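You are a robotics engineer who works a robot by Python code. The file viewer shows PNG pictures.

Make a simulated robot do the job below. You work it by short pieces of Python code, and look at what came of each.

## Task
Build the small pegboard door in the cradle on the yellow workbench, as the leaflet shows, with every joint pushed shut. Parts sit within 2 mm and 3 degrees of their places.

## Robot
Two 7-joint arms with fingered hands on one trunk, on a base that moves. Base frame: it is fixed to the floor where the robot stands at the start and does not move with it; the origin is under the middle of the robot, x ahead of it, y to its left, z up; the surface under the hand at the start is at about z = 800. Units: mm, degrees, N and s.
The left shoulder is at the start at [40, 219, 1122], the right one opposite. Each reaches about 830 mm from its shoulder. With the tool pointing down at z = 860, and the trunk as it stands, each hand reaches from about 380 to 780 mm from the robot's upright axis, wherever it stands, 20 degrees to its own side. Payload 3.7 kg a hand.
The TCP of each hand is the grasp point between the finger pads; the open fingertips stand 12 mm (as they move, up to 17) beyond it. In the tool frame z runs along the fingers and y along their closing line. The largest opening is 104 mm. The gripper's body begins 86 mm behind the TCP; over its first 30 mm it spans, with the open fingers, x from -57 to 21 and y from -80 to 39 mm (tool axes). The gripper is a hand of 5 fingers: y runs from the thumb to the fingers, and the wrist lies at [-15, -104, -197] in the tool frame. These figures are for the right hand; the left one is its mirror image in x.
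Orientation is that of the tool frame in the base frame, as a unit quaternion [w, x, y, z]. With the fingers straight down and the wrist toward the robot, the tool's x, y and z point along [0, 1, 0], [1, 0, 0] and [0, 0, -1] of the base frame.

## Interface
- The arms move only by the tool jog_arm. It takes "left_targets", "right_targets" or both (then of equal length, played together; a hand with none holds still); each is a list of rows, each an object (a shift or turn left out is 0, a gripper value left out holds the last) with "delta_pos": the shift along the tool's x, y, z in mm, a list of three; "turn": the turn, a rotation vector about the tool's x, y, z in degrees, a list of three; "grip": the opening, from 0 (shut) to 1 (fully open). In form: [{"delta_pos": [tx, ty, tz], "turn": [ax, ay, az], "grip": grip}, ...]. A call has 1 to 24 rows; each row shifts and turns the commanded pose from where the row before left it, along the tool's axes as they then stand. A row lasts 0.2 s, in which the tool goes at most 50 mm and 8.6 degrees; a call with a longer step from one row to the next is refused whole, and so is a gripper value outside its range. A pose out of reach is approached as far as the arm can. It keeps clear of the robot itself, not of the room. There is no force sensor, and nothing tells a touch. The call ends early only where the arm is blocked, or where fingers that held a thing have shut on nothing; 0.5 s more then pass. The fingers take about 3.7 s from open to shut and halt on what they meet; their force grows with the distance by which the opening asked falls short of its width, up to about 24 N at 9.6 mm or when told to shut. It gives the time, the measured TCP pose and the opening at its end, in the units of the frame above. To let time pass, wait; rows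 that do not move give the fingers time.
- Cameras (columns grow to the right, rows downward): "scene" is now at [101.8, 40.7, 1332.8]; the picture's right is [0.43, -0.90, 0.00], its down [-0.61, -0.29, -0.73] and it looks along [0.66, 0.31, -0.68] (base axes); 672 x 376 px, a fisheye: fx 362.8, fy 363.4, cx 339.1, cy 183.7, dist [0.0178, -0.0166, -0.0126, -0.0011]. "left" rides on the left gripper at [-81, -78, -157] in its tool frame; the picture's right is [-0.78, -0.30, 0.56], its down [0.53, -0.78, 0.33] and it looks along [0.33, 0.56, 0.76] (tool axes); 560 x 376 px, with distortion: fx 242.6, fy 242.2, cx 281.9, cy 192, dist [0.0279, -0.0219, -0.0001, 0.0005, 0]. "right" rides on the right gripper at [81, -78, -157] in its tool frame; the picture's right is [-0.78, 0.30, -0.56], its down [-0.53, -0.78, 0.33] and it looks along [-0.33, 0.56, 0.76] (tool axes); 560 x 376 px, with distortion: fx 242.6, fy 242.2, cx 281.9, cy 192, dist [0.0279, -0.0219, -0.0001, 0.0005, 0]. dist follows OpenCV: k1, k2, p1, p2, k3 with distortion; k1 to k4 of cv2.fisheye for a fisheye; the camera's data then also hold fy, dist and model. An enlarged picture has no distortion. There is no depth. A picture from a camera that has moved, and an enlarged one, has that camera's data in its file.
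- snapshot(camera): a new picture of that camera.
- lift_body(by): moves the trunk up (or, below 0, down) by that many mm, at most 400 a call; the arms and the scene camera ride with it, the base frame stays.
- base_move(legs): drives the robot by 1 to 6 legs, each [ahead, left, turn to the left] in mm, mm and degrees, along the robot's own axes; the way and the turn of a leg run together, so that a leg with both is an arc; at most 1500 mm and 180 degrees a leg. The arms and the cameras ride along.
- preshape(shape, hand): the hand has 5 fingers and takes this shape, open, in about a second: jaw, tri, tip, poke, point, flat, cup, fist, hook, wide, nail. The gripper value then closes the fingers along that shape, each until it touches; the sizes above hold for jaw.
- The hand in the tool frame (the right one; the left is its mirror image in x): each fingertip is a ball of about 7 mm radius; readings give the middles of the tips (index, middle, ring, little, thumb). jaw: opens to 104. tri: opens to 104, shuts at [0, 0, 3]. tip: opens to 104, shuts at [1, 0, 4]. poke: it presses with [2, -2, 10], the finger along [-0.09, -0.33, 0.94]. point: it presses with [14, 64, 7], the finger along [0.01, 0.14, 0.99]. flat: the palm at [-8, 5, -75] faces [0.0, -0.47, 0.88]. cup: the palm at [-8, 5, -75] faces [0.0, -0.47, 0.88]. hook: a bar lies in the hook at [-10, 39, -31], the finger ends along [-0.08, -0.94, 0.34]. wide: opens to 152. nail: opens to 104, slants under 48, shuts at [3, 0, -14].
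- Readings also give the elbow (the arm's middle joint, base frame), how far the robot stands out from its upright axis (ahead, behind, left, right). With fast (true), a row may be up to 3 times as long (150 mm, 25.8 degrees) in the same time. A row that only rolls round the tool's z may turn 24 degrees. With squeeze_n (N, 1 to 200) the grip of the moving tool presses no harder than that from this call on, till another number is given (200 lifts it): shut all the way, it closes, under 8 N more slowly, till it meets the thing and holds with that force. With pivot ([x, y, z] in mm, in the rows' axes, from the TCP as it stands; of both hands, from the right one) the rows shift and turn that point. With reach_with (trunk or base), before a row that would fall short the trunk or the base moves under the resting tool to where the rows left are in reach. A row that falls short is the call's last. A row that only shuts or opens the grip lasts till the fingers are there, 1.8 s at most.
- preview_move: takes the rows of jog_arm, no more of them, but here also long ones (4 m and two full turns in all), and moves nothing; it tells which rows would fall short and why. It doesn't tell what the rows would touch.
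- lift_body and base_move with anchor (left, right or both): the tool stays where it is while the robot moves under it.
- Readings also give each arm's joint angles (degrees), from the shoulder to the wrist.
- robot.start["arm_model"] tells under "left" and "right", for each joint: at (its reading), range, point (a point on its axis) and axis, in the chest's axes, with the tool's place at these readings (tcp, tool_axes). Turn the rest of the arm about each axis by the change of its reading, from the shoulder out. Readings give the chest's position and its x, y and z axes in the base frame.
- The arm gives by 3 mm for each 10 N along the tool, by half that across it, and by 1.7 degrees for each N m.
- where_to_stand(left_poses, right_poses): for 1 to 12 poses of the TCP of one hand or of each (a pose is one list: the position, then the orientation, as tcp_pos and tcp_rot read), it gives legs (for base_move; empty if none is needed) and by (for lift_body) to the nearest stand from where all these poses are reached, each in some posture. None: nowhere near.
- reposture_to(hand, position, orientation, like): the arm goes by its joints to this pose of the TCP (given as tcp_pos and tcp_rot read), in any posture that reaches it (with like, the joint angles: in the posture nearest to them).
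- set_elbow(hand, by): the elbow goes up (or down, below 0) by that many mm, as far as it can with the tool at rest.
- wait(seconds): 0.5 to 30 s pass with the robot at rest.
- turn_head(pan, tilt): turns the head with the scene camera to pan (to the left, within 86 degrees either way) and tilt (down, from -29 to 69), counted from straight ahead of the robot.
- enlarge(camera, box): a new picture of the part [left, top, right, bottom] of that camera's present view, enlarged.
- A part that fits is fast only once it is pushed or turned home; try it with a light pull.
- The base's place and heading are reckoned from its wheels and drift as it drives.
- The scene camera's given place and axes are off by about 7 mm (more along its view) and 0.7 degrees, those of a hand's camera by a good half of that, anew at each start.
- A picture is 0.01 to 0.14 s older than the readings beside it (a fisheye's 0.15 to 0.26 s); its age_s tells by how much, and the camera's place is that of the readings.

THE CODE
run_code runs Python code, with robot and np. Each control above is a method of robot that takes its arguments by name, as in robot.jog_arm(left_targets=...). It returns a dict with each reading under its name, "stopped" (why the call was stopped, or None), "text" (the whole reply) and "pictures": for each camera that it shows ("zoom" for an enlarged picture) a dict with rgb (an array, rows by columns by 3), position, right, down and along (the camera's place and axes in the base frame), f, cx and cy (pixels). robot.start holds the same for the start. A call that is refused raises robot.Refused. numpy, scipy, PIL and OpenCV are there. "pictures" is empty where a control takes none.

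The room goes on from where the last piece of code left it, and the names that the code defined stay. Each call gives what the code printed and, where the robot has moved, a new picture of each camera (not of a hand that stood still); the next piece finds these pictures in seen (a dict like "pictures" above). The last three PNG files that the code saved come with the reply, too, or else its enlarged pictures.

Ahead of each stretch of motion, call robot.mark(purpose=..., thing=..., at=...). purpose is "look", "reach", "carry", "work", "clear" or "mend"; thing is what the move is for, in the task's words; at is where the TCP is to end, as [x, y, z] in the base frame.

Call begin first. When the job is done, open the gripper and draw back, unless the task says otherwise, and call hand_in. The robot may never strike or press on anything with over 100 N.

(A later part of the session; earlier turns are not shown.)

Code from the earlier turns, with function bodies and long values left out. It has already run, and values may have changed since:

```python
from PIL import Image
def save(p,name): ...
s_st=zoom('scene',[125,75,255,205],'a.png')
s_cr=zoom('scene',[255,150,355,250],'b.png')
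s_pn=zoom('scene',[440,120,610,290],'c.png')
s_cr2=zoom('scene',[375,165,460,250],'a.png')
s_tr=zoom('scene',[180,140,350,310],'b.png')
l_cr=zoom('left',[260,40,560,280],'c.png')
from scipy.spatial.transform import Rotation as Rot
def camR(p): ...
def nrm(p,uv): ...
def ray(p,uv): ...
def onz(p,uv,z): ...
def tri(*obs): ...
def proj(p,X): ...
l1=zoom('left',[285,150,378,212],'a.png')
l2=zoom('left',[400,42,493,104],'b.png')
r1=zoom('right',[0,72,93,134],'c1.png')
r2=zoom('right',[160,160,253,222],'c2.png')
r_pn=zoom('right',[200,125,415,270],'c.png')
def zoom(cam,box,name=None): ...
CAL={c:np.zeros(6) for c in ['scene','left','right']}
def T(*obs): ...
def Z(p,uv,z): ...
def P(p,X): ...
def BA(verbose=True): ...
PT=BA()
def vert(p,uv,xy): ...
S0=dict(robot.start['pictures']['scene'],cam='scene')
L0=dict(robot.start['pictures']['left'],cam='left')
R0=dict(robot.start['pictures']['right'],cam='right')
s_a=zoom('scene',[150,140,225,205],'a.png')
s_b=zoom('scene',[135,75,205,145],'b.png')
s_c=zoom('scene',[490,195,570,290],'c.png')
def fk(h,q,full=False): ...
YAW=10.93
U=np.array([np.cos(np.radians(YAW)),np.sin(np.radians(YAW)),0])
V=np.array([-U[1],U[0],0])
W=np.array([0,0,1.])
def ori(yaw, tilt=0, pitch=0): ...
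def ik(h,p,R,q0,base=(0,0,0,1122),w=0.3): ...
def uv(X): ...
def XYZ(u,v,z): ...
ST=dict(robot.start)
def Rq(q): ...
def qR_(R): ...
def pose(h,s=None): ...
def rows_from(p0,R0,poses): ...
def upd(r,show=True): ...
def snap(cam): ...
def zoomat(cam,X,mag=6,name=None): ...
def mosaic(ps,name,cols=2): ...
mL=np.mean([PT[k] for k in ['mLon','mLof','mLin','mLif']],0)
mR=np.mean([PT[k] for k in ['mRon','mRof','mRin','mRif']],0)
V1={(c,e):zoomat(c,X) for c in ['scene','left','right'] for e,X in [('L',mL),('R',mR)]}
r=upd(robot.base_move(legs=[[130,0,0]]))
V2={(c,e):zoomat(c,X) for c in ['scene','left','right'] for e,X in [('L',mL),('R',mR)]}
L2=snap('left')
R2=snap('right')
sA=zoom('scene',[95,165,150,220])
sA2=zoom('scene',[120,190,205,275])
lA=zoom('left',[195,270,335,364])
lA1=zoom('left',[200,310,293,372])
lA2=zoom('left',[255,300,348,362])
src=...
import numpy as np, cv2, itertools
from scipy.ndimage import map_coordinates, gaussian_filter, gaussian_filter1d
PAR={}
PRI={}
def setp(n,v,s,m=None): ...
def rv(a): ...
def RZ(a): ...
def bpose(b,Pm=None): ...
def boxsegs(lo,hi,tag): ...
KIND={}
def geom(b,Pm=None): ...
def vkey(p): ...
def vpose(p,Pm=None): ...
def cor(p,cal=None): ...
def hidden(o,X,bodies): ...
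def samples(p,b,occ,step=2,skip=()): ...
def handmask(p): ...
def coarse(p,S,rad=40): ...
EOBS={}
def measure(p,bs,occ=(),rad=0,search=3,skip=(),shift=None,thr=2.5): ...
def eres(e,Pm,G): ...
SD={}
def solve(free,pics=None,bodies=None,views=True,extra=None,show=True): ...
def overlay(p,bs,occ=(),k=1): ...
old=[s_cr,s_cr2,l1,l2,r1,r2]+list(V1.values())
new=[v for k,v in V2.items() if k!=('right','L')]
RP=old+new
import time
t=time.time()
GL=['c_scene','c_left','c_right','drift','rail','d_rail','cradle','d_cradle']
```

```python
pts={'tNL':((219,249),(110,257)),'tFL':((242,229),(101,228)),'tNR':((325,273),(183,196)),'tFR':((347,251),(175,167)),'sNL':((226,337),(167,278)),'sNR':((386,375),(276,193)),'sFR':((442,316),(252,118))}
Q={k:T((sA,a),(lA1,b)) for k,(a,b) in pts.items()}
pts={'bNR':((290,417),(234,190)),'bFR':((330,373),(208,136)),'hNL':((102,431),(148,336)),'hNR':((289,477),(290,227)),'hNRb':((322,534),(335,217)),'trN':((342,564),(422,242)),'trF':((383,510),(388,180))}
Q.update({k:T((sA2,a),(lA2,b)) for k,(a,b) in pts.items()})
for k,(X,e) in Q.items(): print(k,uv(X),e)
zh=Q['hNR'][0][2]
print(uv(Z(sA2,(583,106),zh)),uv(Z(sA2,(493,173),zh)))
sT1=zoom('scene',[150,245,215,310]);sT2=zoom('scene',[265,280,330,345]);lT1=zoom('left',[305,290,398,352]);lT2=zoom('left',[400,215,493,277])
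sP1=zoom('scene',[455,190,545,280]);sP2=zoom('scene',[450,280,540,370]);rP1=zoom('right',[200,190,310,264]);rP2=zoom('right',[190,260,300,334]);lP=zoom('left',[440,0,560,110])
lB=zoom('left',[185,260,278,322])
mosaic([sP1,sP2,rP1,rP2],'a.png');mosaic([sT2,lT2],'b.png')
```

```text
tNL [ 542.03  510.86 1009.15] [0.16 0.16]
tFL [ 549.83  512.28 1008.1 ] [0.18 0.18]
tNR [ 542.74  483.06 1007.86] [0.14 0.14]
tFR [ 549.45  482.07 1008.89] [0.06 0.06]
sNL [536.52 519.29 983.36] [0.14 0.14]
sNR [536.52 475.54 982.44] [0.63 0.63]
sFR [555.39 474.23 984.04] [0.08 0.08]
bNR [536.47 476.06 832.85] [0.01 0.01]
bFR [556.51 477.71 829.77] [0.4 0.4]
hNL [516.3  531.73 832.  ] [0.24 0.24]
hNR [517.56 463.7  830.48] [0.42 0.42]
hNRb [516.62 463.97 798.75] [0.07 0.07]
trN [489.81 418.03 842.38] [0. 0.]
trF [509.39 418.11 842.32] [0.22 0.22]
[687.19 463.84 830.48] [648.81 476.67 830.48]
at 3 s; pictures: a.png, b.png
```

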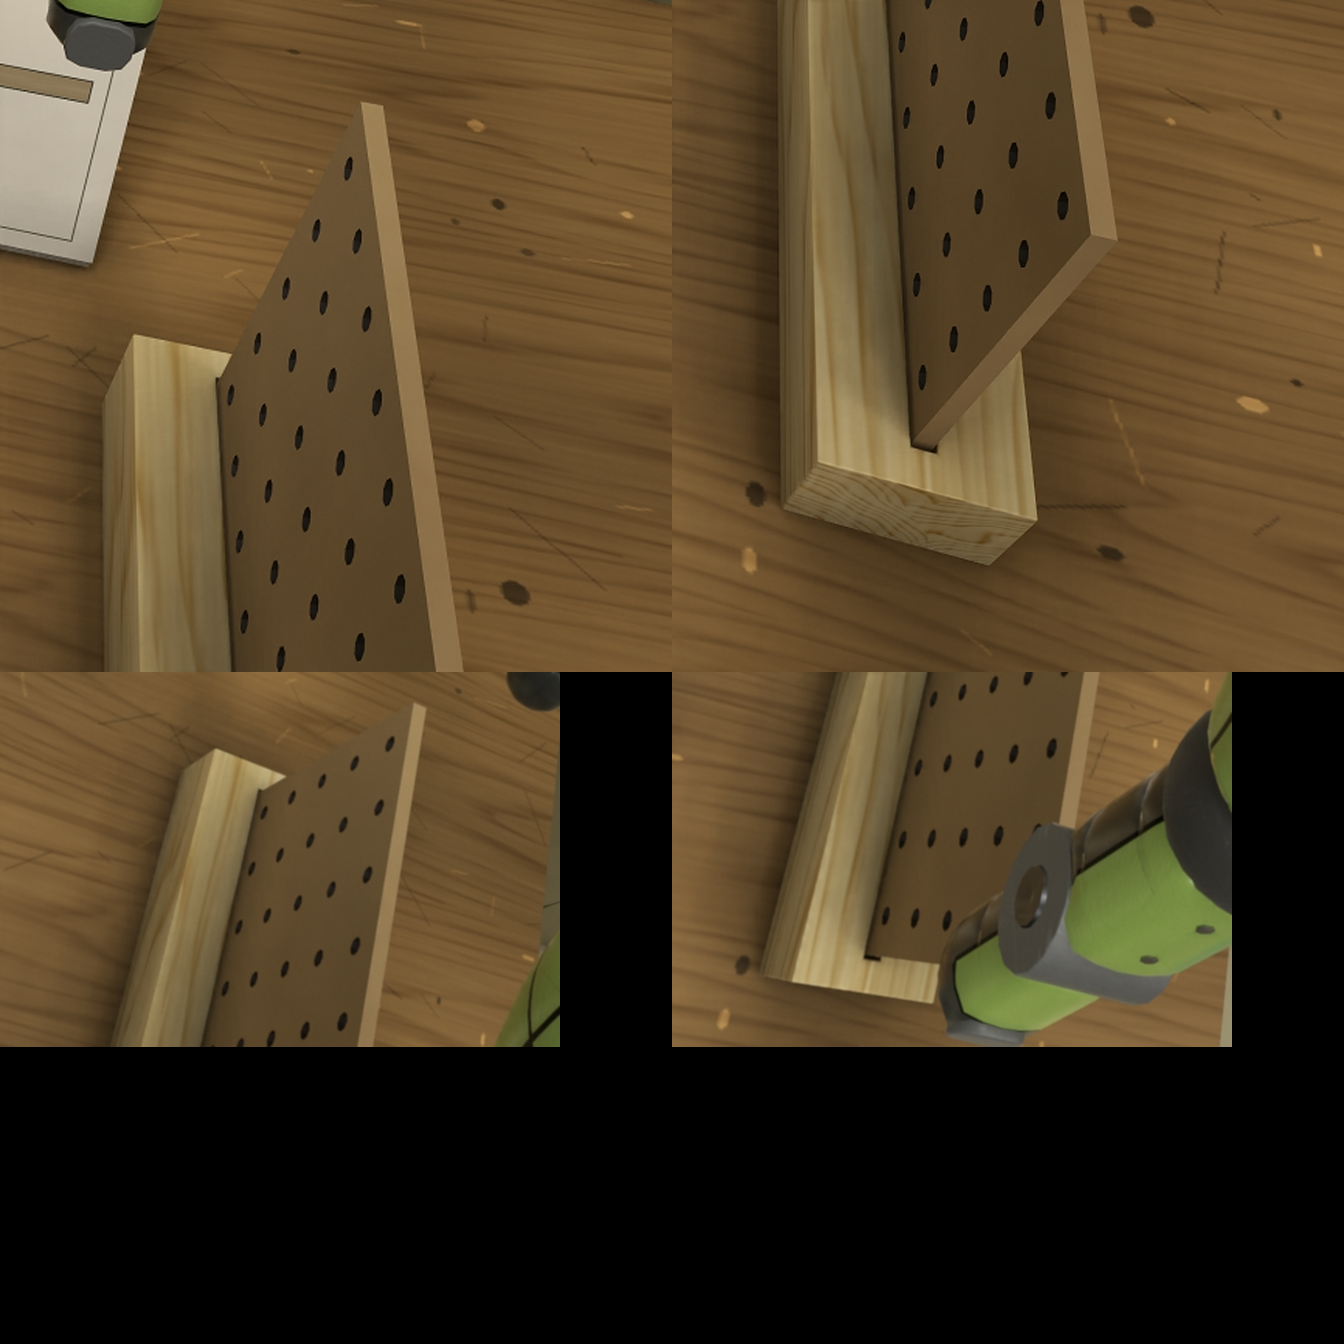

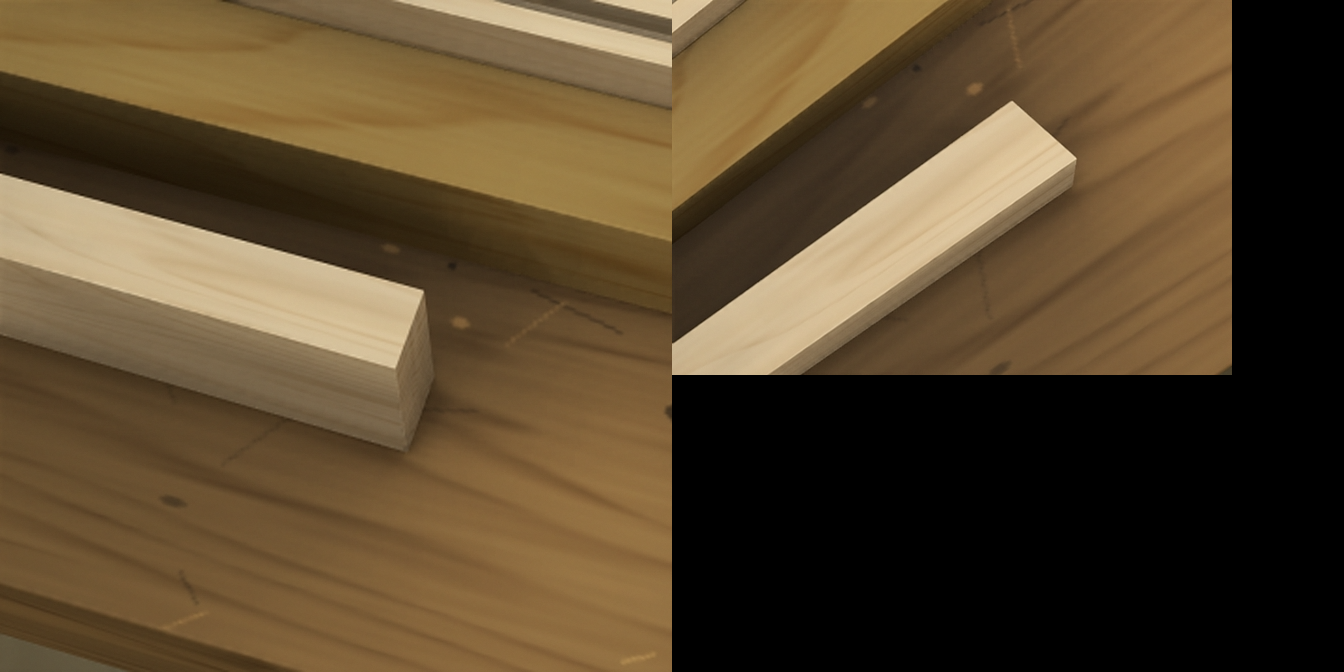

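```python
a=T((sP1,(362,102)),(rP1,(414,30)))[0];b=Z(sP2,(418,234),a[2]);h1=T((sP1,(134,334)),(rP1,(215,76)))[0];h2=T((sP2,(148,464)),(rP2,(120,307)))[0];h3=Z(sP2,(365,519),h2[2]);tr=T((sT2,(395,368)),(lT2,(405,159)))[0]
print(uv(a),uv(b),uv(h1),uv(h2),uv(h3),uv(tr))
KIND.update(A='stile',B='stile',hold='hold',top='top',panel='panel',phold='phold')
lev=[20,20,20,3,.01,.01];fr=[20,20,20,5,3,3]
setp('d_stile',[20,44,151,8,29.5,25.5,6.7,0],[2,3,5,2,3,3,2,1])
setp('A',list(XYZ(546.4,497.5,831.5))+[YAW,0,0],[20,20,20,3,.3,.3]);setp('B',list(XYZ(658.3,497.5,831.5))+[YAW,0,0],[20,20,20,3,.3,.3])
setp('hold',list(XYZ(602,497.5,831.3))+[YAW,0,0],lev);setp('d_hold',[170,68,33],5)
d=Q['trN'][0]-tr;yw=np.degrees(np.arctan2(-d[0],d[1]));c=(Q['trN'][0]+tr)/2+10*U
setp('top',[c[0],c[1],798,yw,0,0],lev);setp('d_top',[44],3)
c=(a+b)/2-3*V;setp('panel',list(c)+[YAW+90,0,0],[20,20,20,3,.1,2]);setp('d_panel',[6,np.linalg.norm(a-b),166],[1,5,5])
c=(h1+h3)/2;setp('phold',list(c)+[YAW+90,0,0],lev);setp('d_phold',[np.linalg.norm(h2-h3),np.linalg.norm(h1-h2),c[2]-798],5)
ALL=['rail','cradle','A','B','hold','top','panel','phold']
JOBS=[(sA,['A','B']),(sA2,['A','B','hold','top']),(lA1,['A','hold']),(lA2,['A','hold','top']),(lB,['B']),(s_a,['A','B','hold','top']),(s_b,['B']),(sT1,['top']),(sT2,['top']),(lT1,['top']),(lT2,['top']),(sP1,['panel','phold']),(sP2,['panel','phold']),(rP1,['panel','phold']),(rP2,['panel','phold']),(lP,['panel','phold']),(s_c,['panel','phold']),(s_pn,['panel','phold'])]
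G2=GL+['A','B','hold','top','panel','phold','d_stile','d_hold','d_top','d_panel','d_phold']
for sr in [7,4,2.5]:
    for p,bs in JOBS: measure(p,bs,ALL,search=sr)
    solve(G2,show=sr<3)
mosaic([overlay(p,bs,ALL) for p,bs in JOBS[:4]],'a.png');mosaic([overlay(p,bs,ALL) for p,bs in [JOBS[i] for i in (11,12,4,15)]],'b.png')
```

```text
[ 723.97 -191.73  973.13] [ 499.77 -191.31  973.13] [ 737.5  -164.94  837.05] [ 486.93 -165.77  834.6 ] [ 487.97 -225.76  834.6 ] [485.32 117.35 843.13]
n 2095 median px 0.12 out 0.01
c_scene [ 1.99 -1.12  8.38 -0.78 -0.33 -0.58] [1.68 1.57 2.12 0.06 0.13 0.12]
c_left [ 0.15  0.01 -0.88 -0.17  0.25  0.15] [1.53 1.52 1.96 0.12 0.1  0.14]
c_right [-0.46  0.4  -1.43  0.01 -0.04  0.2 ] [1.57 1.53 1.94 0.13 0.11 0.14]
drift [ 2.97 -0.24 -0.05] [0.64 0.67 0.07]
rail [550.91 215.3  854.2   10.89  -0.    -0.  ] [1.78 1.58 2.49 0.17 0.02 0.03]
d_rail [301.52  20.     8.5   31.4    7.12   6.75  45.  ] [1.15 0.08 0.05 0.01 0.07 0.05 0.01]
cradle [550.86 215.29 834.93  10.89   0.     0.  ] [1.78 1.58 2.54 0.17 0.01 0.01]
d_cradle [ 90.14 345.75  37.44] [0.34 1.32 0.2 ]
A [442.24 594.06 831.22  10.84   0.29  -0.13] [2.11 2.21 2.56 0.19 0.1  0.07]
B [550.85 614.68 830.65  10.71   0.01  -0.04] [2.2  2.32 2.58 0.27 0.11 0.11]
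hold [496.45 604.2  830.66  10.91   0.    -0.  ] [2.15 2.25 2.56 0.18 0.01 0.01]
top [437.65 357.31 797.17  10.14  -0.    -0.  ] [1.8  1.67 2.65 0.17 0.01 0.01]
panel [637.59 -75.11 972.8  100.96  -0.     0.06] [2.02 1.92 2.22 0.17 0.07 0.07]
phold [637.51 -75.15 837.26 100.92   0.     0.  ] [2.03 1.93 2.54 0.17 0.01 0.01]
d_stile [ 19.8   44.79 150.66   7.86  29.32  25.46   6.86   0.07] [0.1  0.21 0.64 0.08 0.2  0.13 0.06 0.1 ]
d_hold [170.6   70.27  33.36] [0.66 0.29 0.17]
d_top [44.88] [0.22]
d_panel [  6.05 224.82 166.  ] [0.06 0.9  5.  ]
d_phold [ 60.12 251.33  39.37] [0.24 0.96 0.2 ]
at 3 s; pictures: a.png, b.png
```

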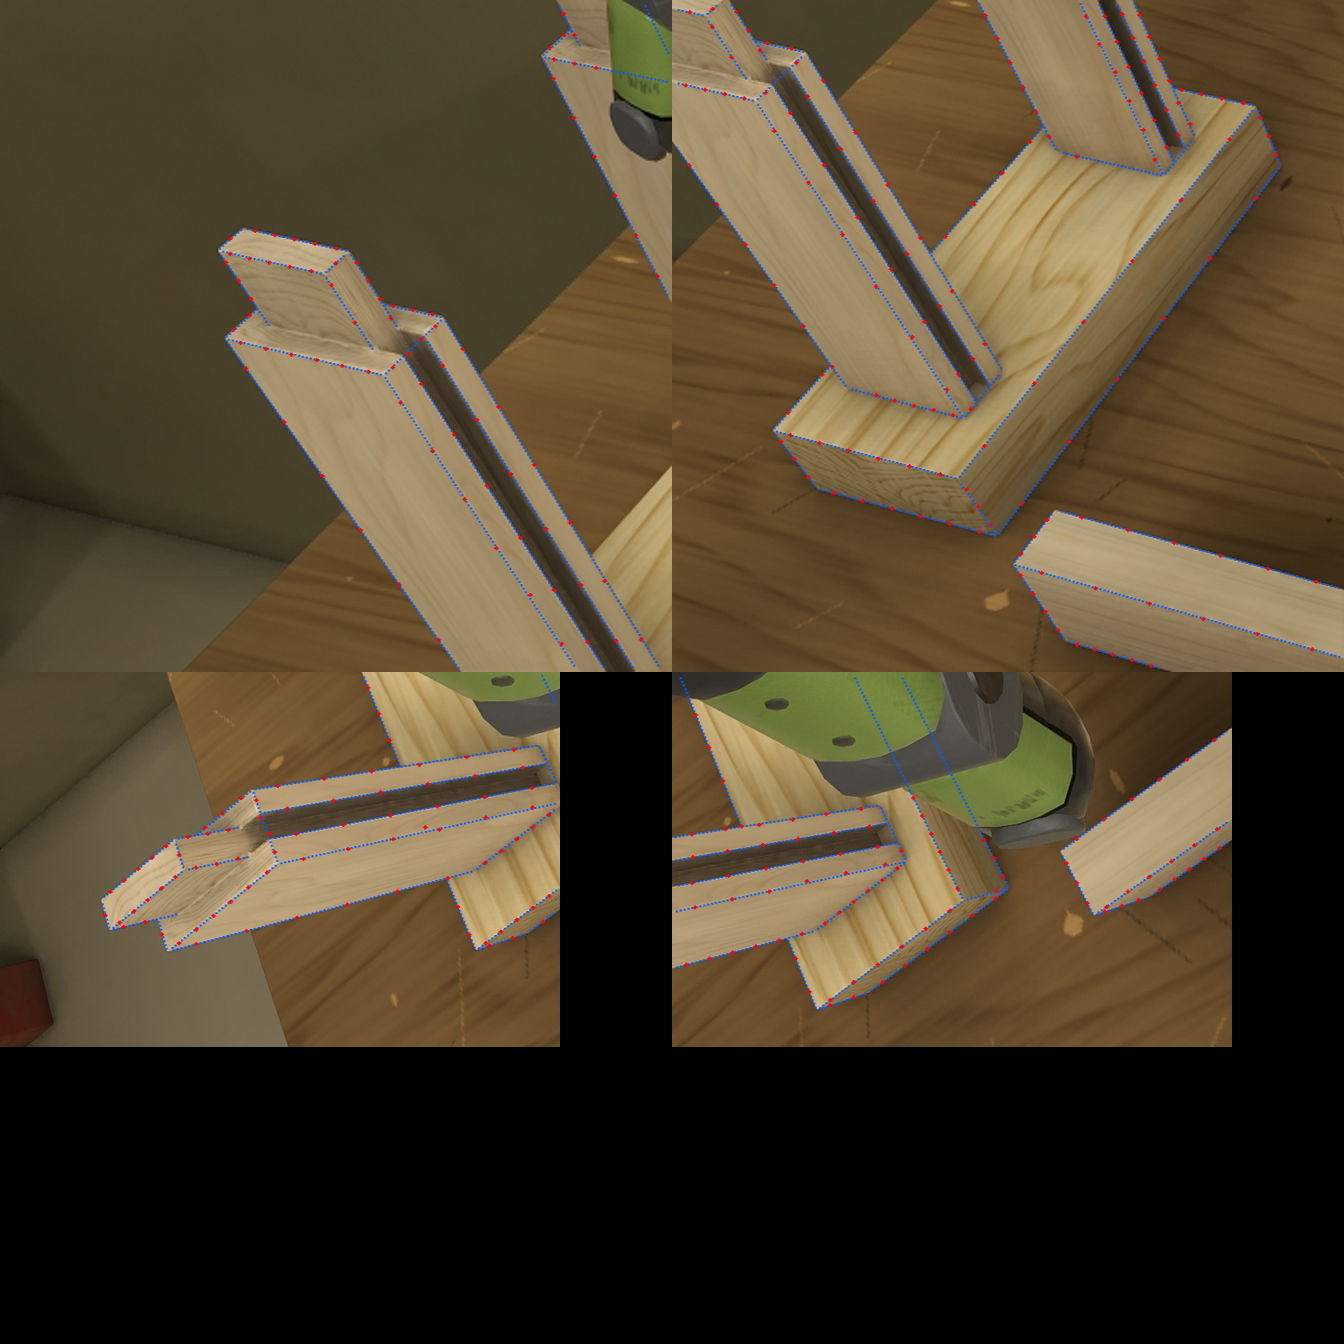

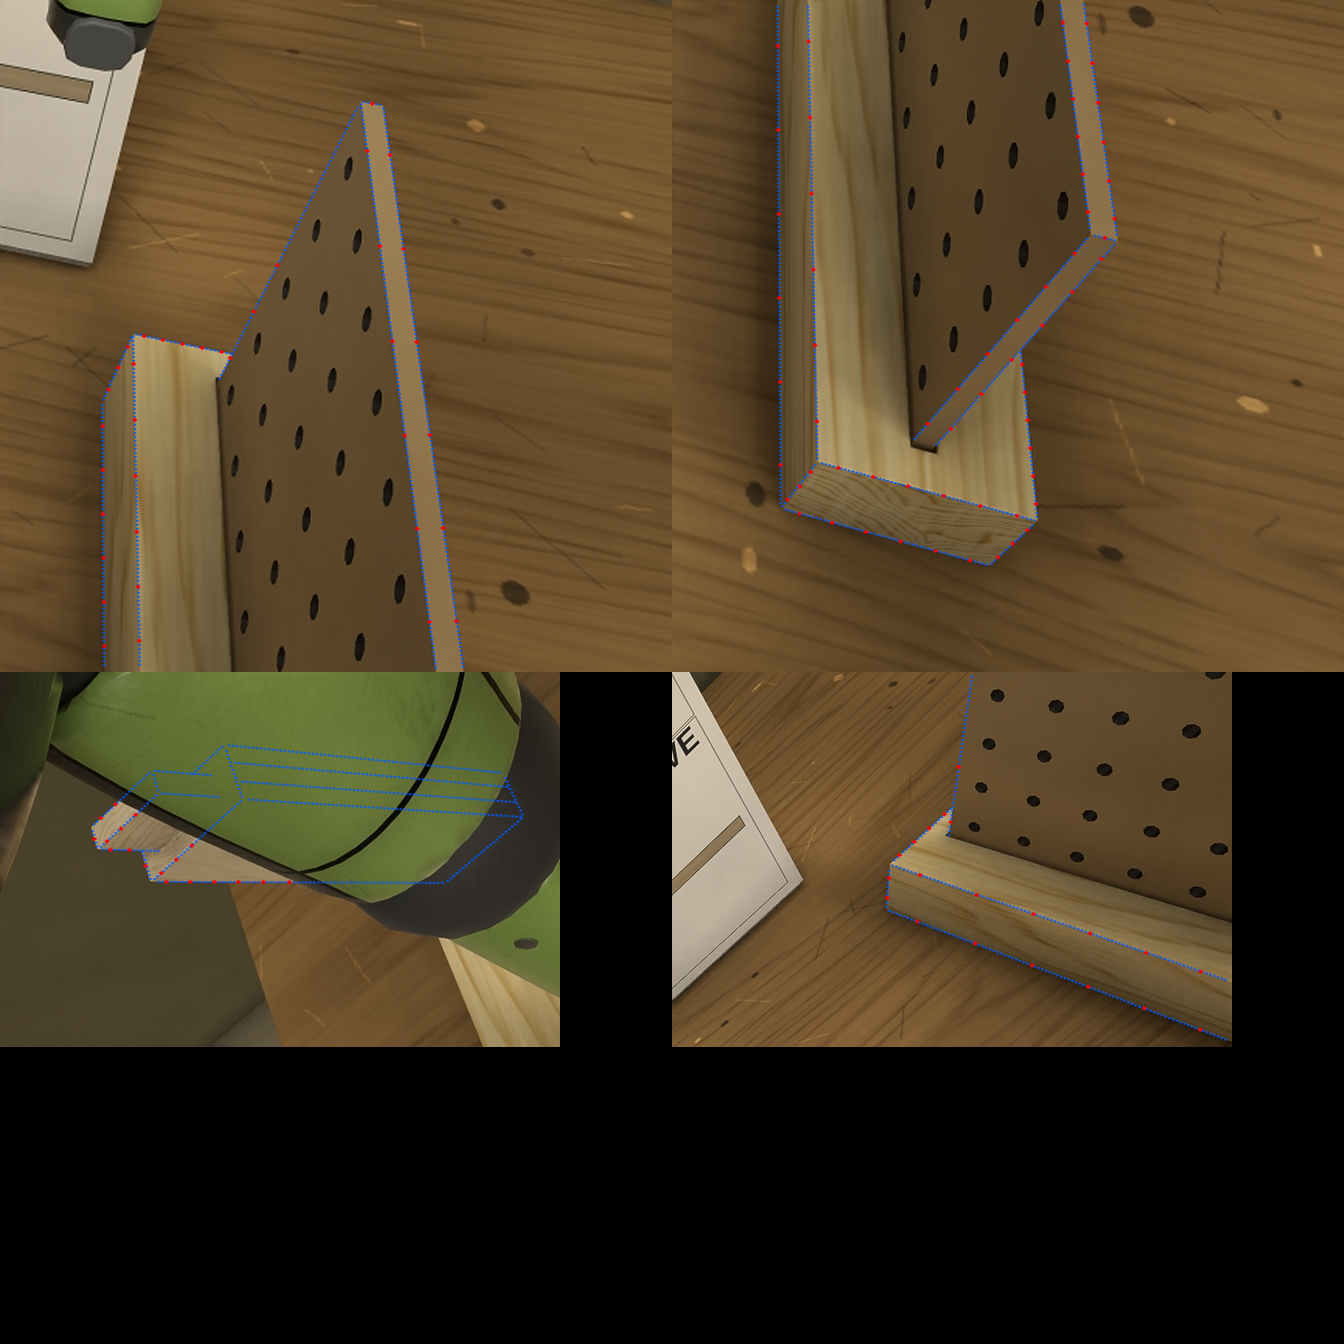

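```python
ch=np.array(ST['chest position']);base=(ch[0],ch[1],0,ch[2])
pn=PAR['panel'][:3];preR=pn+[0,0,65]-10*U
q0=np.array(ST['right_joint angles'])
for seed in [[73,28,-71,72,104,-77,-63],[87,30,-96,72,-56,65,112]]:
    q1,e=ik('right',preR,ori(YAW+90),np.array(seed,float),base);print(q1.round(),e)
    for s in np.linspace(0,1,9):
        p,R,pts=fk('right',q0*(1-s)+q1*s,True);print('  ',(p+ch).round(),R[:,2],(pts[5]+ch).round())
    q=q1
    for s in np.linspace(0,1,5)[1:]:
        q,e=ik('right',preR*(1-s)+np.array([551,215,1160])*s,ori(YAW+90*(1-s)),q,base);print('   ->',q.round(),round(e,1))
```

```text
[ 83.  32. -72.  80. 111. -80. -53.] 0.001370707261383535
   [ 557.   33. 1193.] [ 0.  0. -1.] [ 453.   18. 1390.]
   [ 477.  108. 1187.] [-0.5   0.37 -0.78] [ 486.    1. 1383.]
   [ 434.  163. 1271.] [-0.74  0.65 -0.18] [ 518.  -18. 1372.]
   [ 488.  174. 1384.] [-0.47  0.73  0.5 ] [ 548.  -40. 1357.]
   [ 622.  134. 1434.] [0.18 0.57 0.8 ] [ 577.  -64. 1339.]
   [ 758.   63. 1372.] [0.8  0.3  0.52] [ 604.  -89. 1317.]
   [ 810.   -4. 1229.] [ 0.99  0.07 -0.15] [ 627. -117. 1292.]
   [ 751.  -48. 1093.] [ 0.64 -0.02 -0.77] [ 647. -146. 1265.]
   [ 628.  -77. 1038.] [ 0.  0. -1.] [ 662. -177. 1235.]
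   -> [ 86.  29. -73.  93.  97. -69. -15.] 0.0
   -> [ 97.  19. -81.  99.  82. -67.  27.] 0.0
   -> [110.   4. -88.  93.  78. -72.  61.] 0.0
   -> [120. -16. -91.  74.  84. -82.  81.] 0.0
[ 95.  33. -92.  80. -55.  70. 121.] 0.0009476232708831943
   [ 557.   33. 1193.] [ 0.  0. -1.] [ 453.   18. 1390.]
   [ 571.   40. 1176.] [-0.08  0.33 -0.94] [ 486.    3. 1379.]
   [ 591.   40. 1161.] [-0.01  0.59 -0.81] [ 519.  -15. 1366.]
   [ 614.   29. 1145.] [ 0.19  0.71 -0.68] [ 550.  -36. 1349.]
   [ 633.    8. 1124.] [ 0.41  0.66 -0.63] [ 578.  -60. 1330.]
   [ 645.  -18. 1100.] [ 0.56  0.47 -0.68] [ 604.  -85. 1309.]
   [ 646.  -45. 1074.] [ 0.54  0.23 -0.81] [ 627. -114. 1286.]
   [ 638.  -65. 1052.] [ 0.34  0.05 -0.94] [ 647. -144. 1261.]
   [ 628.  -77. 1038.] [ 0.  0. -1.] [ 662. -177. 1235.]
   -> [ 115.   27. -113.   94.  -52.   44.  153.] 0.0
   -> [ 146.   -3. -145.   99.    2.   18.  149.] 0.0
   -> [ 161.  -23. -147.   96.   17.   19.  172.] 12.7
   -> [ 167.  -23. -143.  101.   38.   10.  172.] 96.4
at 3 s; pictures: none, as the robot has not moved
```

```python
from scipy.spatial.transform import Slerp
def handcam(h,p,R):
    s=1 if h=='right' else -1; b=dict(R2 if h=='right' else L2); b.pop('vk',None)
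    b['position']=p+R@np.array([81*s,-78,-157.]); b['right']=R@np.array([-.78,.30*s,-.56*s]); b['down']=R@np.array([-.53*s,-.78,.33]); b['along']=R@np.array([-.33*s,.56,.76]); return b
rc=PAR['rail'][:3];print(uv(rc))
parkR=XYZ(565,-375,1125)
print(proj(handcam('right',parkR,ori(YAW+90)),[rc+128*V,rc-128*V,rc+128*V+180*W,rc-128*V+180*W]))
q1,e=ik('right',parkR,ori(YAW+90),np.array([87,30,-96,72,-56,65,112.]),base);print(parkR,q1.round(),e)
for s in np.linspace(0,1,9):
    p,R,pts=fk('right',q0*(1-s)+q1*s,True);print('  ',(p+ch).round(),(pts[5]+ch).round(),(pts[3]+ch).round(),(p+ch+R@[81,-78,-157]).round())
q=np.array(ST['left_joint angles'])
for s in np.linspace(0,1,5):
    q,e=ik('left',(pn-[0,0,20])*s+np.array([551,215,1160])*(1-s),ori(YAW-90*s),q,base);print('   ->',q.round(),round(e,1))
```

```text
[581.74 106.94 854.2 ]
[[295.74  80.35]
 [268.16 134.92]
 [339.53  30.22]
 [316.9   86.05]]
[ 625.85 -261.07 1125.  ] [108.  49. -97.  71. -45.  92. 105.] 0.002187044049895952
   [ 557.   33. 1193.] [ 453.   18. 1390.] [ 463. -268. 1323.] [ 479.  114. 1350.]
   [ 580.   14. 1185.] [ 495.  -11. 1390.] [ 460. -293. 1318.] [ 561.   72. 1368.]
   [ 606.  -12. 1178.] [ 535.  -46. 1388.] [ 455. -317. 1312.] [ 631.   -1. 1369.]
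   [ 632.  -49. 1171.] [ 572.  -87. 1383.] [ 448. -341. 1306.] [ 675.  -92. 1354.]
   [ 651.  -94. 1161.] [ 603. -134. 1376.] [ 439. -365. 1299.] [ 684. -185. 1328.]
   [ 660. -143. 1148.] [ 628. -186. 1366.] [ 428. -387. 1291.] [ 662. -263. 1299.]
   [ 656. -190. 1136.] [ 647. -241. 1353.] [ 416. -408. 1283.] [ 623. -315. 1279.]
   [ 642. -230. 1127.] [ 658. -300. 1339.] [ 401. -428. 1275.] [ 583. -342. 1273.]
   [ 626. -261. 1125.] [ 660. -361. 1322.] [ 385. -447. 1267.] [ 561. -353. 1282.]
   -> [-28. 129.  51. 126.  90. -72.  79.] 0.0
   -> [-41. 135.  55. 125.  84. -56.  69.] 0.0
   -> [-54. 144.  57. 117.  82. -42.  52.] 0.0
   -> [-66. 147.  60. 109.  90. -29.  21.] 34.0
   -> [-66. 147.  54. 108. 118. -16. -23.] 119.3
at 3 s; pictures: none, as the robot has not moved
```

```python
CMD={h:[pose(h)[0],ori(0.1)] for h in ['left','right']}; GR={'left':1.0,'right':1.0}
def path(h,wps,grip=None,v=42,w=7.5,blend=25,nmin=1):
    p0,R0=CMD[h]; Ps=[p0]+[np.array(x[0],float) for x in wps]; Rs=[R0]+[x[1] for x in wps]
    d=[max(np.linalg.norm(Ps[i+1]-Ps[i])/(wps[i][2] if len(wps[i])>2 else v),np.degrees(Rot.from_matrix(Rs[i].T@Rs[i+1]).magnitude())/w,1e-3) for i in range(len(wps))]
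    tt=np.cumsum([0]+d); Ps=np.array(Ps); sl=Slerp(tt,Rot.from_matrix(np.array(Rs)))
    n=max(nmin,int(np.ceil(tt[-1]+(1.0 if tt[-1]>1.5 else 0)))); sp=np.ones(n)
    if n>=3: sp[0]=sp[-1]=.5
    ts=np.minimum(np.cumsum(sp)/sp.sum()*tt[-1],tt[-1]); out=[]
    for k,t in enumerate(ts):
        b=min(blend/v,t,tt[-1]-t); ss=np.clip(np.linspace(t-b,t+b,9),0,tt[-1])
        p=np.array([np.interp(ss,tt,Ps[:,j]).mean() for j in range(3)]); out.append((p,sl(ss).mean().as_matrix(),grip))
    return out
def go(h,wps,grip=None,show=True,prev=False,sq=None,**k):
    ps=path(h,wps,grip,**k); rows=rows_from(*CMD[h],ps)
    if prev:
        st=int(np.ceil(len(ps)/24)); return robot.preview_move(**{h+'_targets':rows_from(*CMD[h],ps[::-1][::st][::-1])})['text'],len(rows)
    for i in range(0,len(rows),24):
        kw={h+'_targets':rows[i:i+24]}
        if sq: kw['squeeze_n']=sq
        r=upd(robot.jog_arm(**kw),False)
        if r['stopped']: print(r['text']); CMD[h]=list(pose(h)); return r
    CMD[h]=[ps[-1][0],ps[-1][1]]
    if show: rep(h)
    return r
def rep(h):
    p,R=pose(h); print(h,'t',ST['time_s'],p,'err uvz',uv(p-CMD[h][0]),'rot',uv(np.degrees(Rot.from_matrix(R@CMD[h][1].T).as_rotvec())),'gap',ST[h+'_finger_gap'],ST[h+'_joint angles'],'chest',ST['chest position'])
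def grip(h,g,n=2,sq=None):
    kw={h+'_targets':[{'grip':g}]*n}
    if sq: kw['squeeze_n']=sq
    r=upd(robot.jog_arm(**kw),False); print(r['stopped']); rep(h); print(ST[h+'_fingertips']); return r
print(go('left',[(pn+[0,0,200],ori(YAW-90)),(pn-[0,0,20],ori(YAW-90))],prev=True))
robot.mark(purpose='clear',thing='right hand out of the way of the cradle',at=[float(x) for x in parkR])
r=upd(robot.reposture_to(hand='right',position=[float(x) for x in parkR],orientation=qR_(ori(YAW+90)),like=[float(x) for x in q1]))
CMD['right']=[parkR,ori(YAW+90)]
V3={(c,e):zoomat(c,rc+s*128*V) for c in ['scene','left','right'] for e,s in [('L',1),('R',-1)]}
gA=PAR['A'][:3]+130*W-9*V
robot.mark(purpose='reach',thing='first stile',at=[float(x) for x in gA])
r=go('left',[(gA+115*W-25*V,ori(YAW)),(gA+75*W,ori(YAW))],grip=0.5)
```

```text
('left hand would fall short: row 13, 14, 15, 16, 17, 18 (row 13: the arm would meet the other arm; short by 10.0 mm and 0.0 degrees; the last pose is in reach with the trunk moved by -200.0 mm; with reach_with the robot looks for a place from which the rows are in reach)\nleft fingertips at the last pose, as now bent (base frame): [[639.0, -134.0, 952.0], [655.0, -132.0, 951.0], [672.0, -130.0, 955.0], [687.0, -124.0, 974.0], [623.0, -18.0, 953.0]]', 18)
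stopped: None t 8.6 chest [131.6, 1.2, 1202.1] [130.8, 0.2, 0.1]
left [466.6, 346.6, 1171.7] [-0.001, 0.708, 0.707, -0.002] gap 103.7 [4.8, 89.6, 36.8, 130.8, 92.8, -93.8, 40.7]
right [626.7, -260.9, 1124.3] [-0.001, -0.096, 0.995, -0.002] gap 103.6 [105.6, 49.0, -92.9, 69.8, -47.2, 93.5, 105.2]
left t 11.3 [ 442.3  582.9 1037.2] err uvz [-2.06 -1.97  0.98] rot [ 0.02  0.16 -0.22] gap 51.2 [-16.6, 55.7, 61.0, 106.7, 65.3, -96.6, -6.0] chest [130.7, 1.1, 1202.7]
at 11 s; pictures: scene, right, left, 082_zoom.png, 084_zoom.png, 086_zoom.png
```

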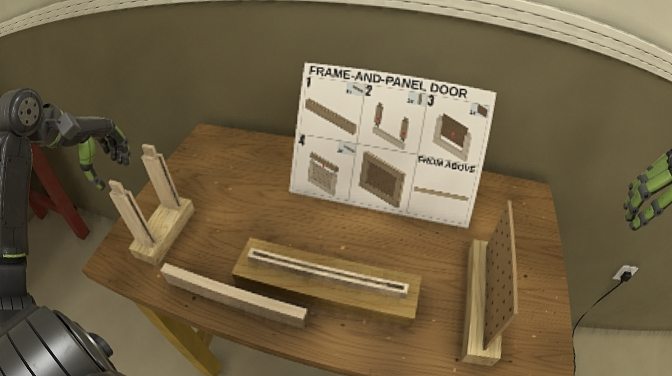

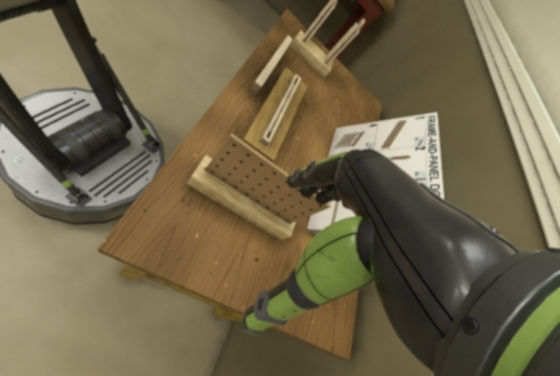

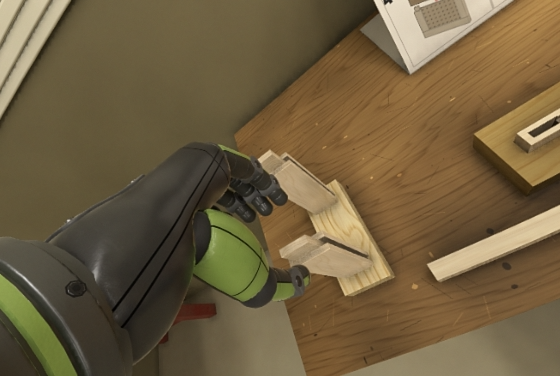

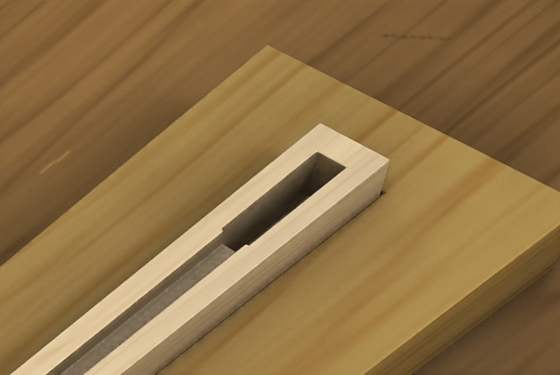

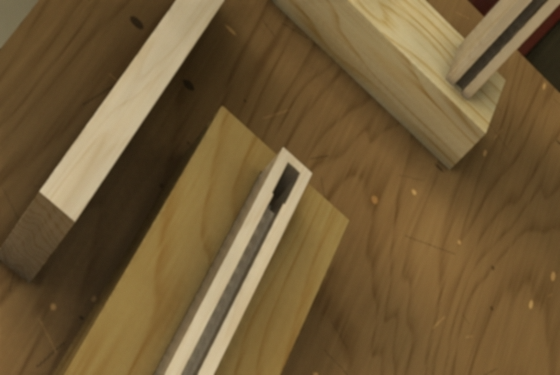

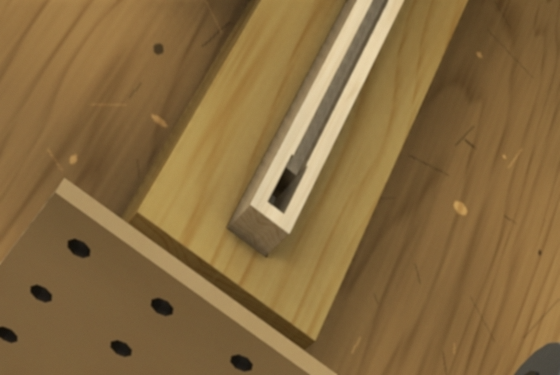

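```python
a0=PAR['A'][:3];b0=PAR['B'][:3]
NEW=[(p,['rail','cradle']) for p in V3.values()]
NEW+=[(zoomat('left',a0+150*W,4),['A']),(zoomat('left',a0,4),['A','hold']),(zoomat('left',b0+30*W,4),['B','hold']),(zoomat('left',rc+150*V,4),['rail','cradle']),(zoomat('left',XYZ(498,400,840),4),['top'])]
NEW+=[(zoomat('scene',a0+130*W),['A','B']),(zoomat('scene',a0+50*U,5),['A','B','hold','top']),(zoomat('scene',rc+128*V),['rail','cradle']),(zoomat('scene',rc-128*V),['rail','cradle'])]
NEW+=[(zoomat('right',a0+55*U+70*W),['A','B','hold']),(zoomat('right',rc+128*V),['rail','cradle','top']),(zoomat('right',rc-128*V),['rail','cradle']),(zoomat('right',pn-100*W-40*U,4),['panel','phold'])]
for p,bs in NEW: print(p['cam'],measure(p,bs,ALL,rad=25,search=4),end='; ')
solve(G2,show=False)
for p,bs in NEW: measure(p,bs,ALL,search=2.5)
solve(G2,show=2)
mosaic([overlay(*NEW[i],ALL) for i in (6,7,15,18)],'a.png')
p,R=pose('left');print('stile top in tool',R.T@(PAR['A'][:3]+130*W-p),ST['left_fingertips'])
zz=[zoomat('scene',p,5),zoomat('left',p,2)]
ims=[]
for z in zz:
    im=z['rgb'].astype(np.uint8).copy()
    for X in np.array(ST['left_fingertips'])@R.T+p:
        x,y=P(z,X)[0]; rr=7*z['f']/np.linalg.norm(X-z['position']); cv2.circle(im,(int(x),int(y)),int(rr),(255,0,0),1)
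    ims.append(im)
mosaic(ims,'b.png')
```

```text
scene [-9.  6.]; scene [-5.  7.]; left [3. 9.]; left [4. 8.]; right [ 6. -3.]; right [ 8. -6.]; left [1. 7.]; left [3. 6.]; left [1. 2.]; left [7. 2.]; left [6. 6.]; scene [-9.  3.]; scene [-8.  4.]; scene [-8.  6.]; scene [-5.  7.]; right [ 3. -1.]; right [ 6. -2.]; right [ 9. -6.]; right [ 8. -5.]; n 3483 median px 0.13 out 0.01
c_scene [ 1.55 -2.03  9.44 -0.78 -0.44 -0.72] [0.88 1.33 1.48 0.05 0.08 0.07]
c_left [ 0.26  0.83 -1.64 -0.22  0.15  0.01] [1.2  1.05 1.51 0.08 0.08 0.1 ]
c_right [-1.87  0.67 -2.78  0.15 -0.08  0.1 ] [1.07 0.81 1.46 0.09 0.08 0.1 ]
drift [ 2.08 -0.86 -0.03] [0.43 0.51 0.05]
rail [548.43 216.43 856.84  11.1   -0.    -0.01] [0.69 0.68 1.82 0.09 0.02 0.03]
d_rail [300.17  19.92   8.48  31.4    7.1    6.74  45.  ] [0.5  0.04 0.03 0.01 0.05 0.03 0.01]
cradle [548.38 216.41 837.69  11.09   0.    -0.  ] [0.7  0.68 1.83 0.09 0.01 0.01]
d_cradle [ 89.78 344.16  37.23] [0.15 0.57 0.13]
A [438.93 593.02 833.92  11.06   0.16  -0.11] [1.23 1.23 1.85 0.12 0.07 0.05]
B [546.9  613.93 833.64  10.95  -0.01  -0.01] [1.2  1.23 1.85 0.15 0.07 0.07]
hold [492.85 603.36 833.38  11.12   0.    -0.  ] [1.21 1.23 1.84 0.1  0.01 0.01]
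top [435.18 357.4  800.02  10.35  -0.     0.  ] [0.93 0.9  1.86 0.09 0.01 0.01]
panel [635.74 -72.37 974.84 101.17  -0.     0.04] [0.5  0.48 1.77 0.1  0.06 0.06]
phold [635.67 -72.4  839.97 101.12   0.     0.  ] [0.53 0.49 1.84 0.09 0.01 0.01]
d_stile [ 19.77  44.57 149.77   7.84  29.27  25.29   6.81   0.09] [0.06 0.11 0.33 0.05 0.11 0.08 0.05 0.06]
d_hold [169.9   69.98  33.16] [0.31 0.14 0.11]
d_top [44.65] [0.15]
d_panel [  6.03 223.78 166.  ] [0.05 0.45 5.  ]
d_phold [ 59.86 250.21  39.16] [0.12 0.45 0.14]
v_left_257.3_266.9_1250. [0.16 0.05 0.1  0.   0.04 0.06] [0.41 0.43 0.35 0.08 0.08 0.07]
v_left_258.1_265.7_1329. [ 0.09  0.24  0.1  -0.14  0.05  0.02] [0.42 0.45 0.36 0.08 0.08 0.07]
v_left_379.9_490.0_1194. [ 0.27 -0.25  0.36 -0.07 -0.01  0.03] [0.35 0.42 0.39 0.07 0.07 0.07]
v_left_388.2_265.7_1329. [-0.04 -0.27  0.11  0.11 -0.03 -0.05] [0.39 0.44 0.35 0.08 0.08 0.07]
v_left_390.6_265.5_1328. [-0.47  0.28 -0.7   0.02  0.01 -0.05] [0.34 0.37 0.31 0.07 0.07 0.07]
v_right_348.8_118.2_1271 [ 0.49  0.15 -0.53 -0.03  0.03 -0.01] [0.41 0.44 0.37 0.08 0.08 0.07]
v_right_349.3_117.8_1351 [-0.21  0.01  0.35  0.    0.03  0.05] [0.42 0.45 0.38 0.08 0.08 0.07]
v_right_481.3_116.6_1351 [-0.14 -0.27 -0.05  0.06 -0.02 -0.01] [0.41 0.44 0.37 0.08 0.08 0.07]
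v_right_562.7_-351.6_128 [-0.16 -0.04  0.12  0.02 -0.03 -0.02] [0.42 0.41 0.4  0.07 0.08 0.07]
v_right_562.7_-352.1_128 [-0.08  0.19  0.05  0.01 -0.04  0.02] [0.45 0.42 0.45 0.08 0.08 0.08]
v_scene_101.8_40.7_1332. [ 0.05 -0.22  0.44 -0.08 -0.02  0.03] [0.35 0.31 0.26 0.04 0.04 0.04]
v_scene_102.9_40.8_1413. [-0.01 -0.24 -0.43  0.03 -0.04  0.  ] [0.38 0.36 0.26 0.04 0.05 0.04]
v_scene_232.5_39.2_1414. [ 0.48 -0.88  0.99 -0.05  0.02  0.01] [0.31 0.29 0.23 0.04 0.04 0.04]
v_scene_232.8_38.6_1413. [ 0.05 -0.03  0.78  0.03  0.06 -0.02] [0.37 0.35 0.25 0.05 0.05 0.04]
v_scene_234.5_40.6_1413. [-0.55  1.35 -1.73  0.05 -0.03 -0.04] [0.3  0.27 0.22 0.04 0.04 0.04]
stile top in tool [10.55 -1.22 73.29] [[-6.0, 33.5, 4.3], [10.9, 31.8, 4.0], [26.8, 34.5, 0.4], [43.1, 35.1, -11.3], [0.9, -33.3, 2.6]]
at 11 s; pictures: a.png, b.png
```

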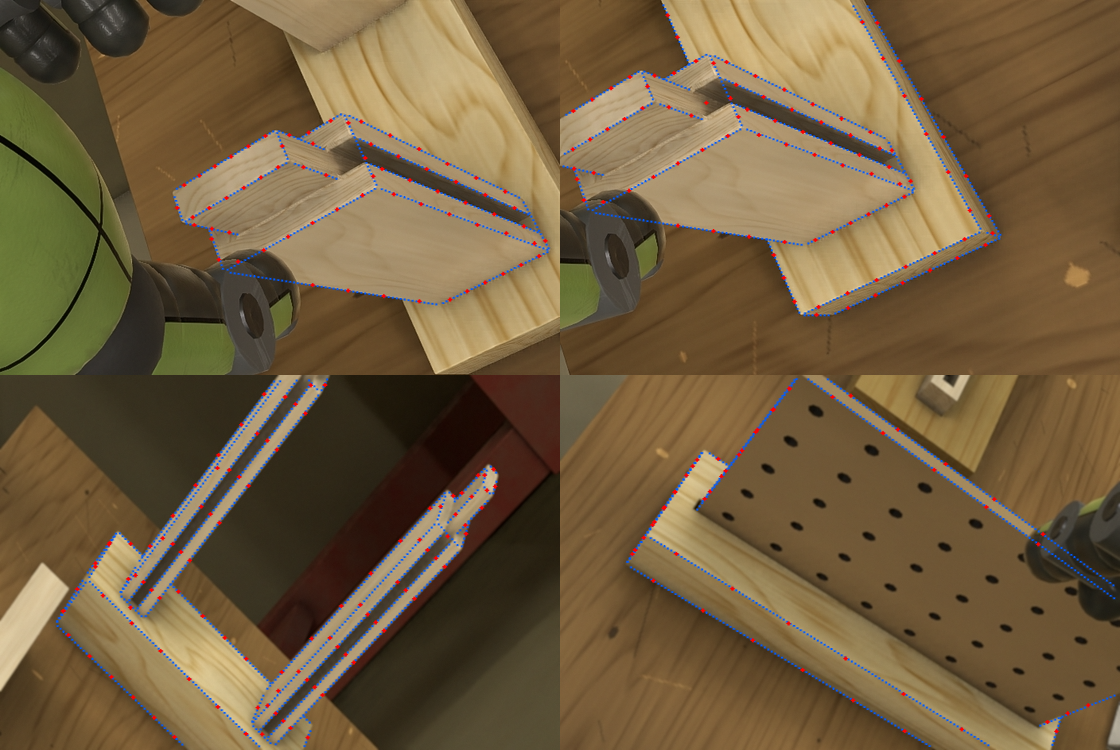

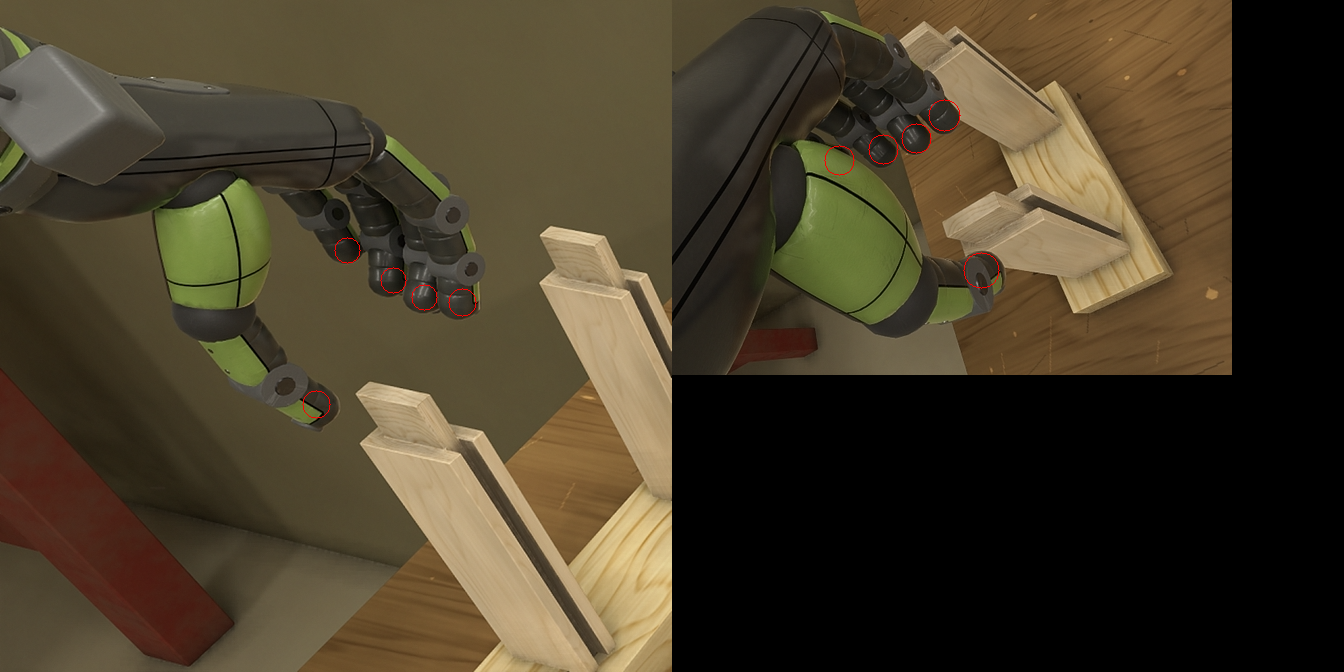

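```python
YAW=11.1
U=np.array([np.cos(np.radians(YAW)),np.sin(np.radians(YAW)),0]);V=np.array([-U[1],U[0],0])
for k in PAR:
    if k.startswith('v_scene'): PRI[k]=(np.zeros(6),np.array([1,1,1,.1,.1,.1]))
def vkey(p):
    if 'vk' not in p:
        p['vk']='v_'+p['cam']+'_'+'_'.join('%.1f'%x for x in p['position'])+'_%.4f'%p['along'][0]; p['R0']=camR(p)
    if p['vk'] not in PAR: setp(p['vk'],np.zeros(6),[.7]*3+[.15]*3 if p['cam']!='scene' else [1]*3+[.1]*3)
    return p['vk']
solve(G2)
rc=PAR['rail'][:3]
def off(h): return pose(h)[0]-CMD[h][0]
gA=PAR['A'][:3]+129*W-9.5*V
pR=rc-127.6*V+9.5*V+129*W
print(go('left',[(gA,ori(YAW)),(gA+70*W,ori(YAW)),((gA+pR)/2+70*W,ori(YAW-90)),(pR+50*W,ori(YAW-179.9)),(pR-10*W,ori(YAW-180))],prev=True))
r=go('left',[(gA-off('left'),ori(YAW))],v=25)
p,R=pose('left');print('stile in tool',R.T@(PAR['A'][:3]+129*W-p))
```

```text
n 3483 median px 0.13 out 0.01
c_scene [ 1.48 -2.22  9.4  -0.79 -0.44 -0.71] [1.   1.39 1.54 0.06 0.09 0.08]
c_left [ 0.11  0.97 -1.63 -0.22  0.14  0.01] [1.21 1.07 1.51 0.08 0.08 0.1 ]
c_right [-2.01  0.52 -2.88  0.15 -0.08  0.1 ] [1.09 0.83 1.47 0.09 0.08 0.1 ]
drift [ 1.72 -0.87 -0.04] [0.55 0.68 0.06]
rail [548.31 216.56 856.76  11.09  -0.    -0.01] [0.7  0.7  1.83 0.09 0.02 0.03]
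d_rail [300.24  19.93   8.48  31.4    7.1    6.74  45.  ] [0.51 0.04 0.03 0.01 0.05 0.03 0.01]
cradle [548.26 216.54 837.61  11.08   0.    -0.  ] [0.71 0.7  1.84 0.09 0.01 0.01]
d_cradle [ 89.79 344.25  37.25] [0.16 0.59 0.13]
A [438.85 593.26 833.85  11.05   0.16  -0.11] [1.23 1.25 1.85 0.12 0.07 0.05]
B [546.83 614.15 833.57  10.96  -0.    -0.01] [1.21 1.26 1.86 0.15 0.07 0.07]
hold [492.79 603.6  833.32  11.11   0.    -0.  ] [1.22 1.26 1.85 0.1  0.01 0.01]
top [435.06 357.58 799.96  10.34  -0.     0.  ] [0.94 0.92 1.87 0.09 0.01 0.01]
panel [635.57 -72.35 974.82 101.15  -0.01   0.04] [0.52 0.49 1.78 0.1  0.06 0.06]
phold [635.52 -72.37 839.91 101.11   0.     0.  ] [0.55 0.51 1.84 0.1  0.01 0.01]
d_stile [ 19.78  44.58 149.81   7.84  29.28  25.3    6.81   0.08] [0.06 0.11 0.34 0.05 0.11 0.08 0.05 0.06]
d_hold [169.95  69.99  33.17] [0.32 0.14 0.11]
d_top [44.65] [0.15]
d_panel [  6.03 223.86 166.  ] [0.05 0.46 5.  ]
d_phold [ 59.88 250.31  39.17] [0.13 0.46 0.14]
('every row is in reach\nleft fingertips at the last pose, as now bent (base frame): [[534.0, 99.0, 974.0], [537.0, 82.0, 974.0], [540.0, 66.0, 978.0], [542.0, 51.0, 990.0], [600.0, 106.0, 974.0]]', 30)
left t 12.6 [439.7 584.  964.3] err uvz [-3.01 -1.72  2.43] rot [ 0.03  0.32 -0.07] gap 51.3 [-18.9, 47.0, 56.8, 106.6, 60.0, -88.6, -10.7] chest [130.6, 1.1, 1202.7]
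stile in tool [9.25 0.94 1.45]
at 13 s; pictures: scene, left
```

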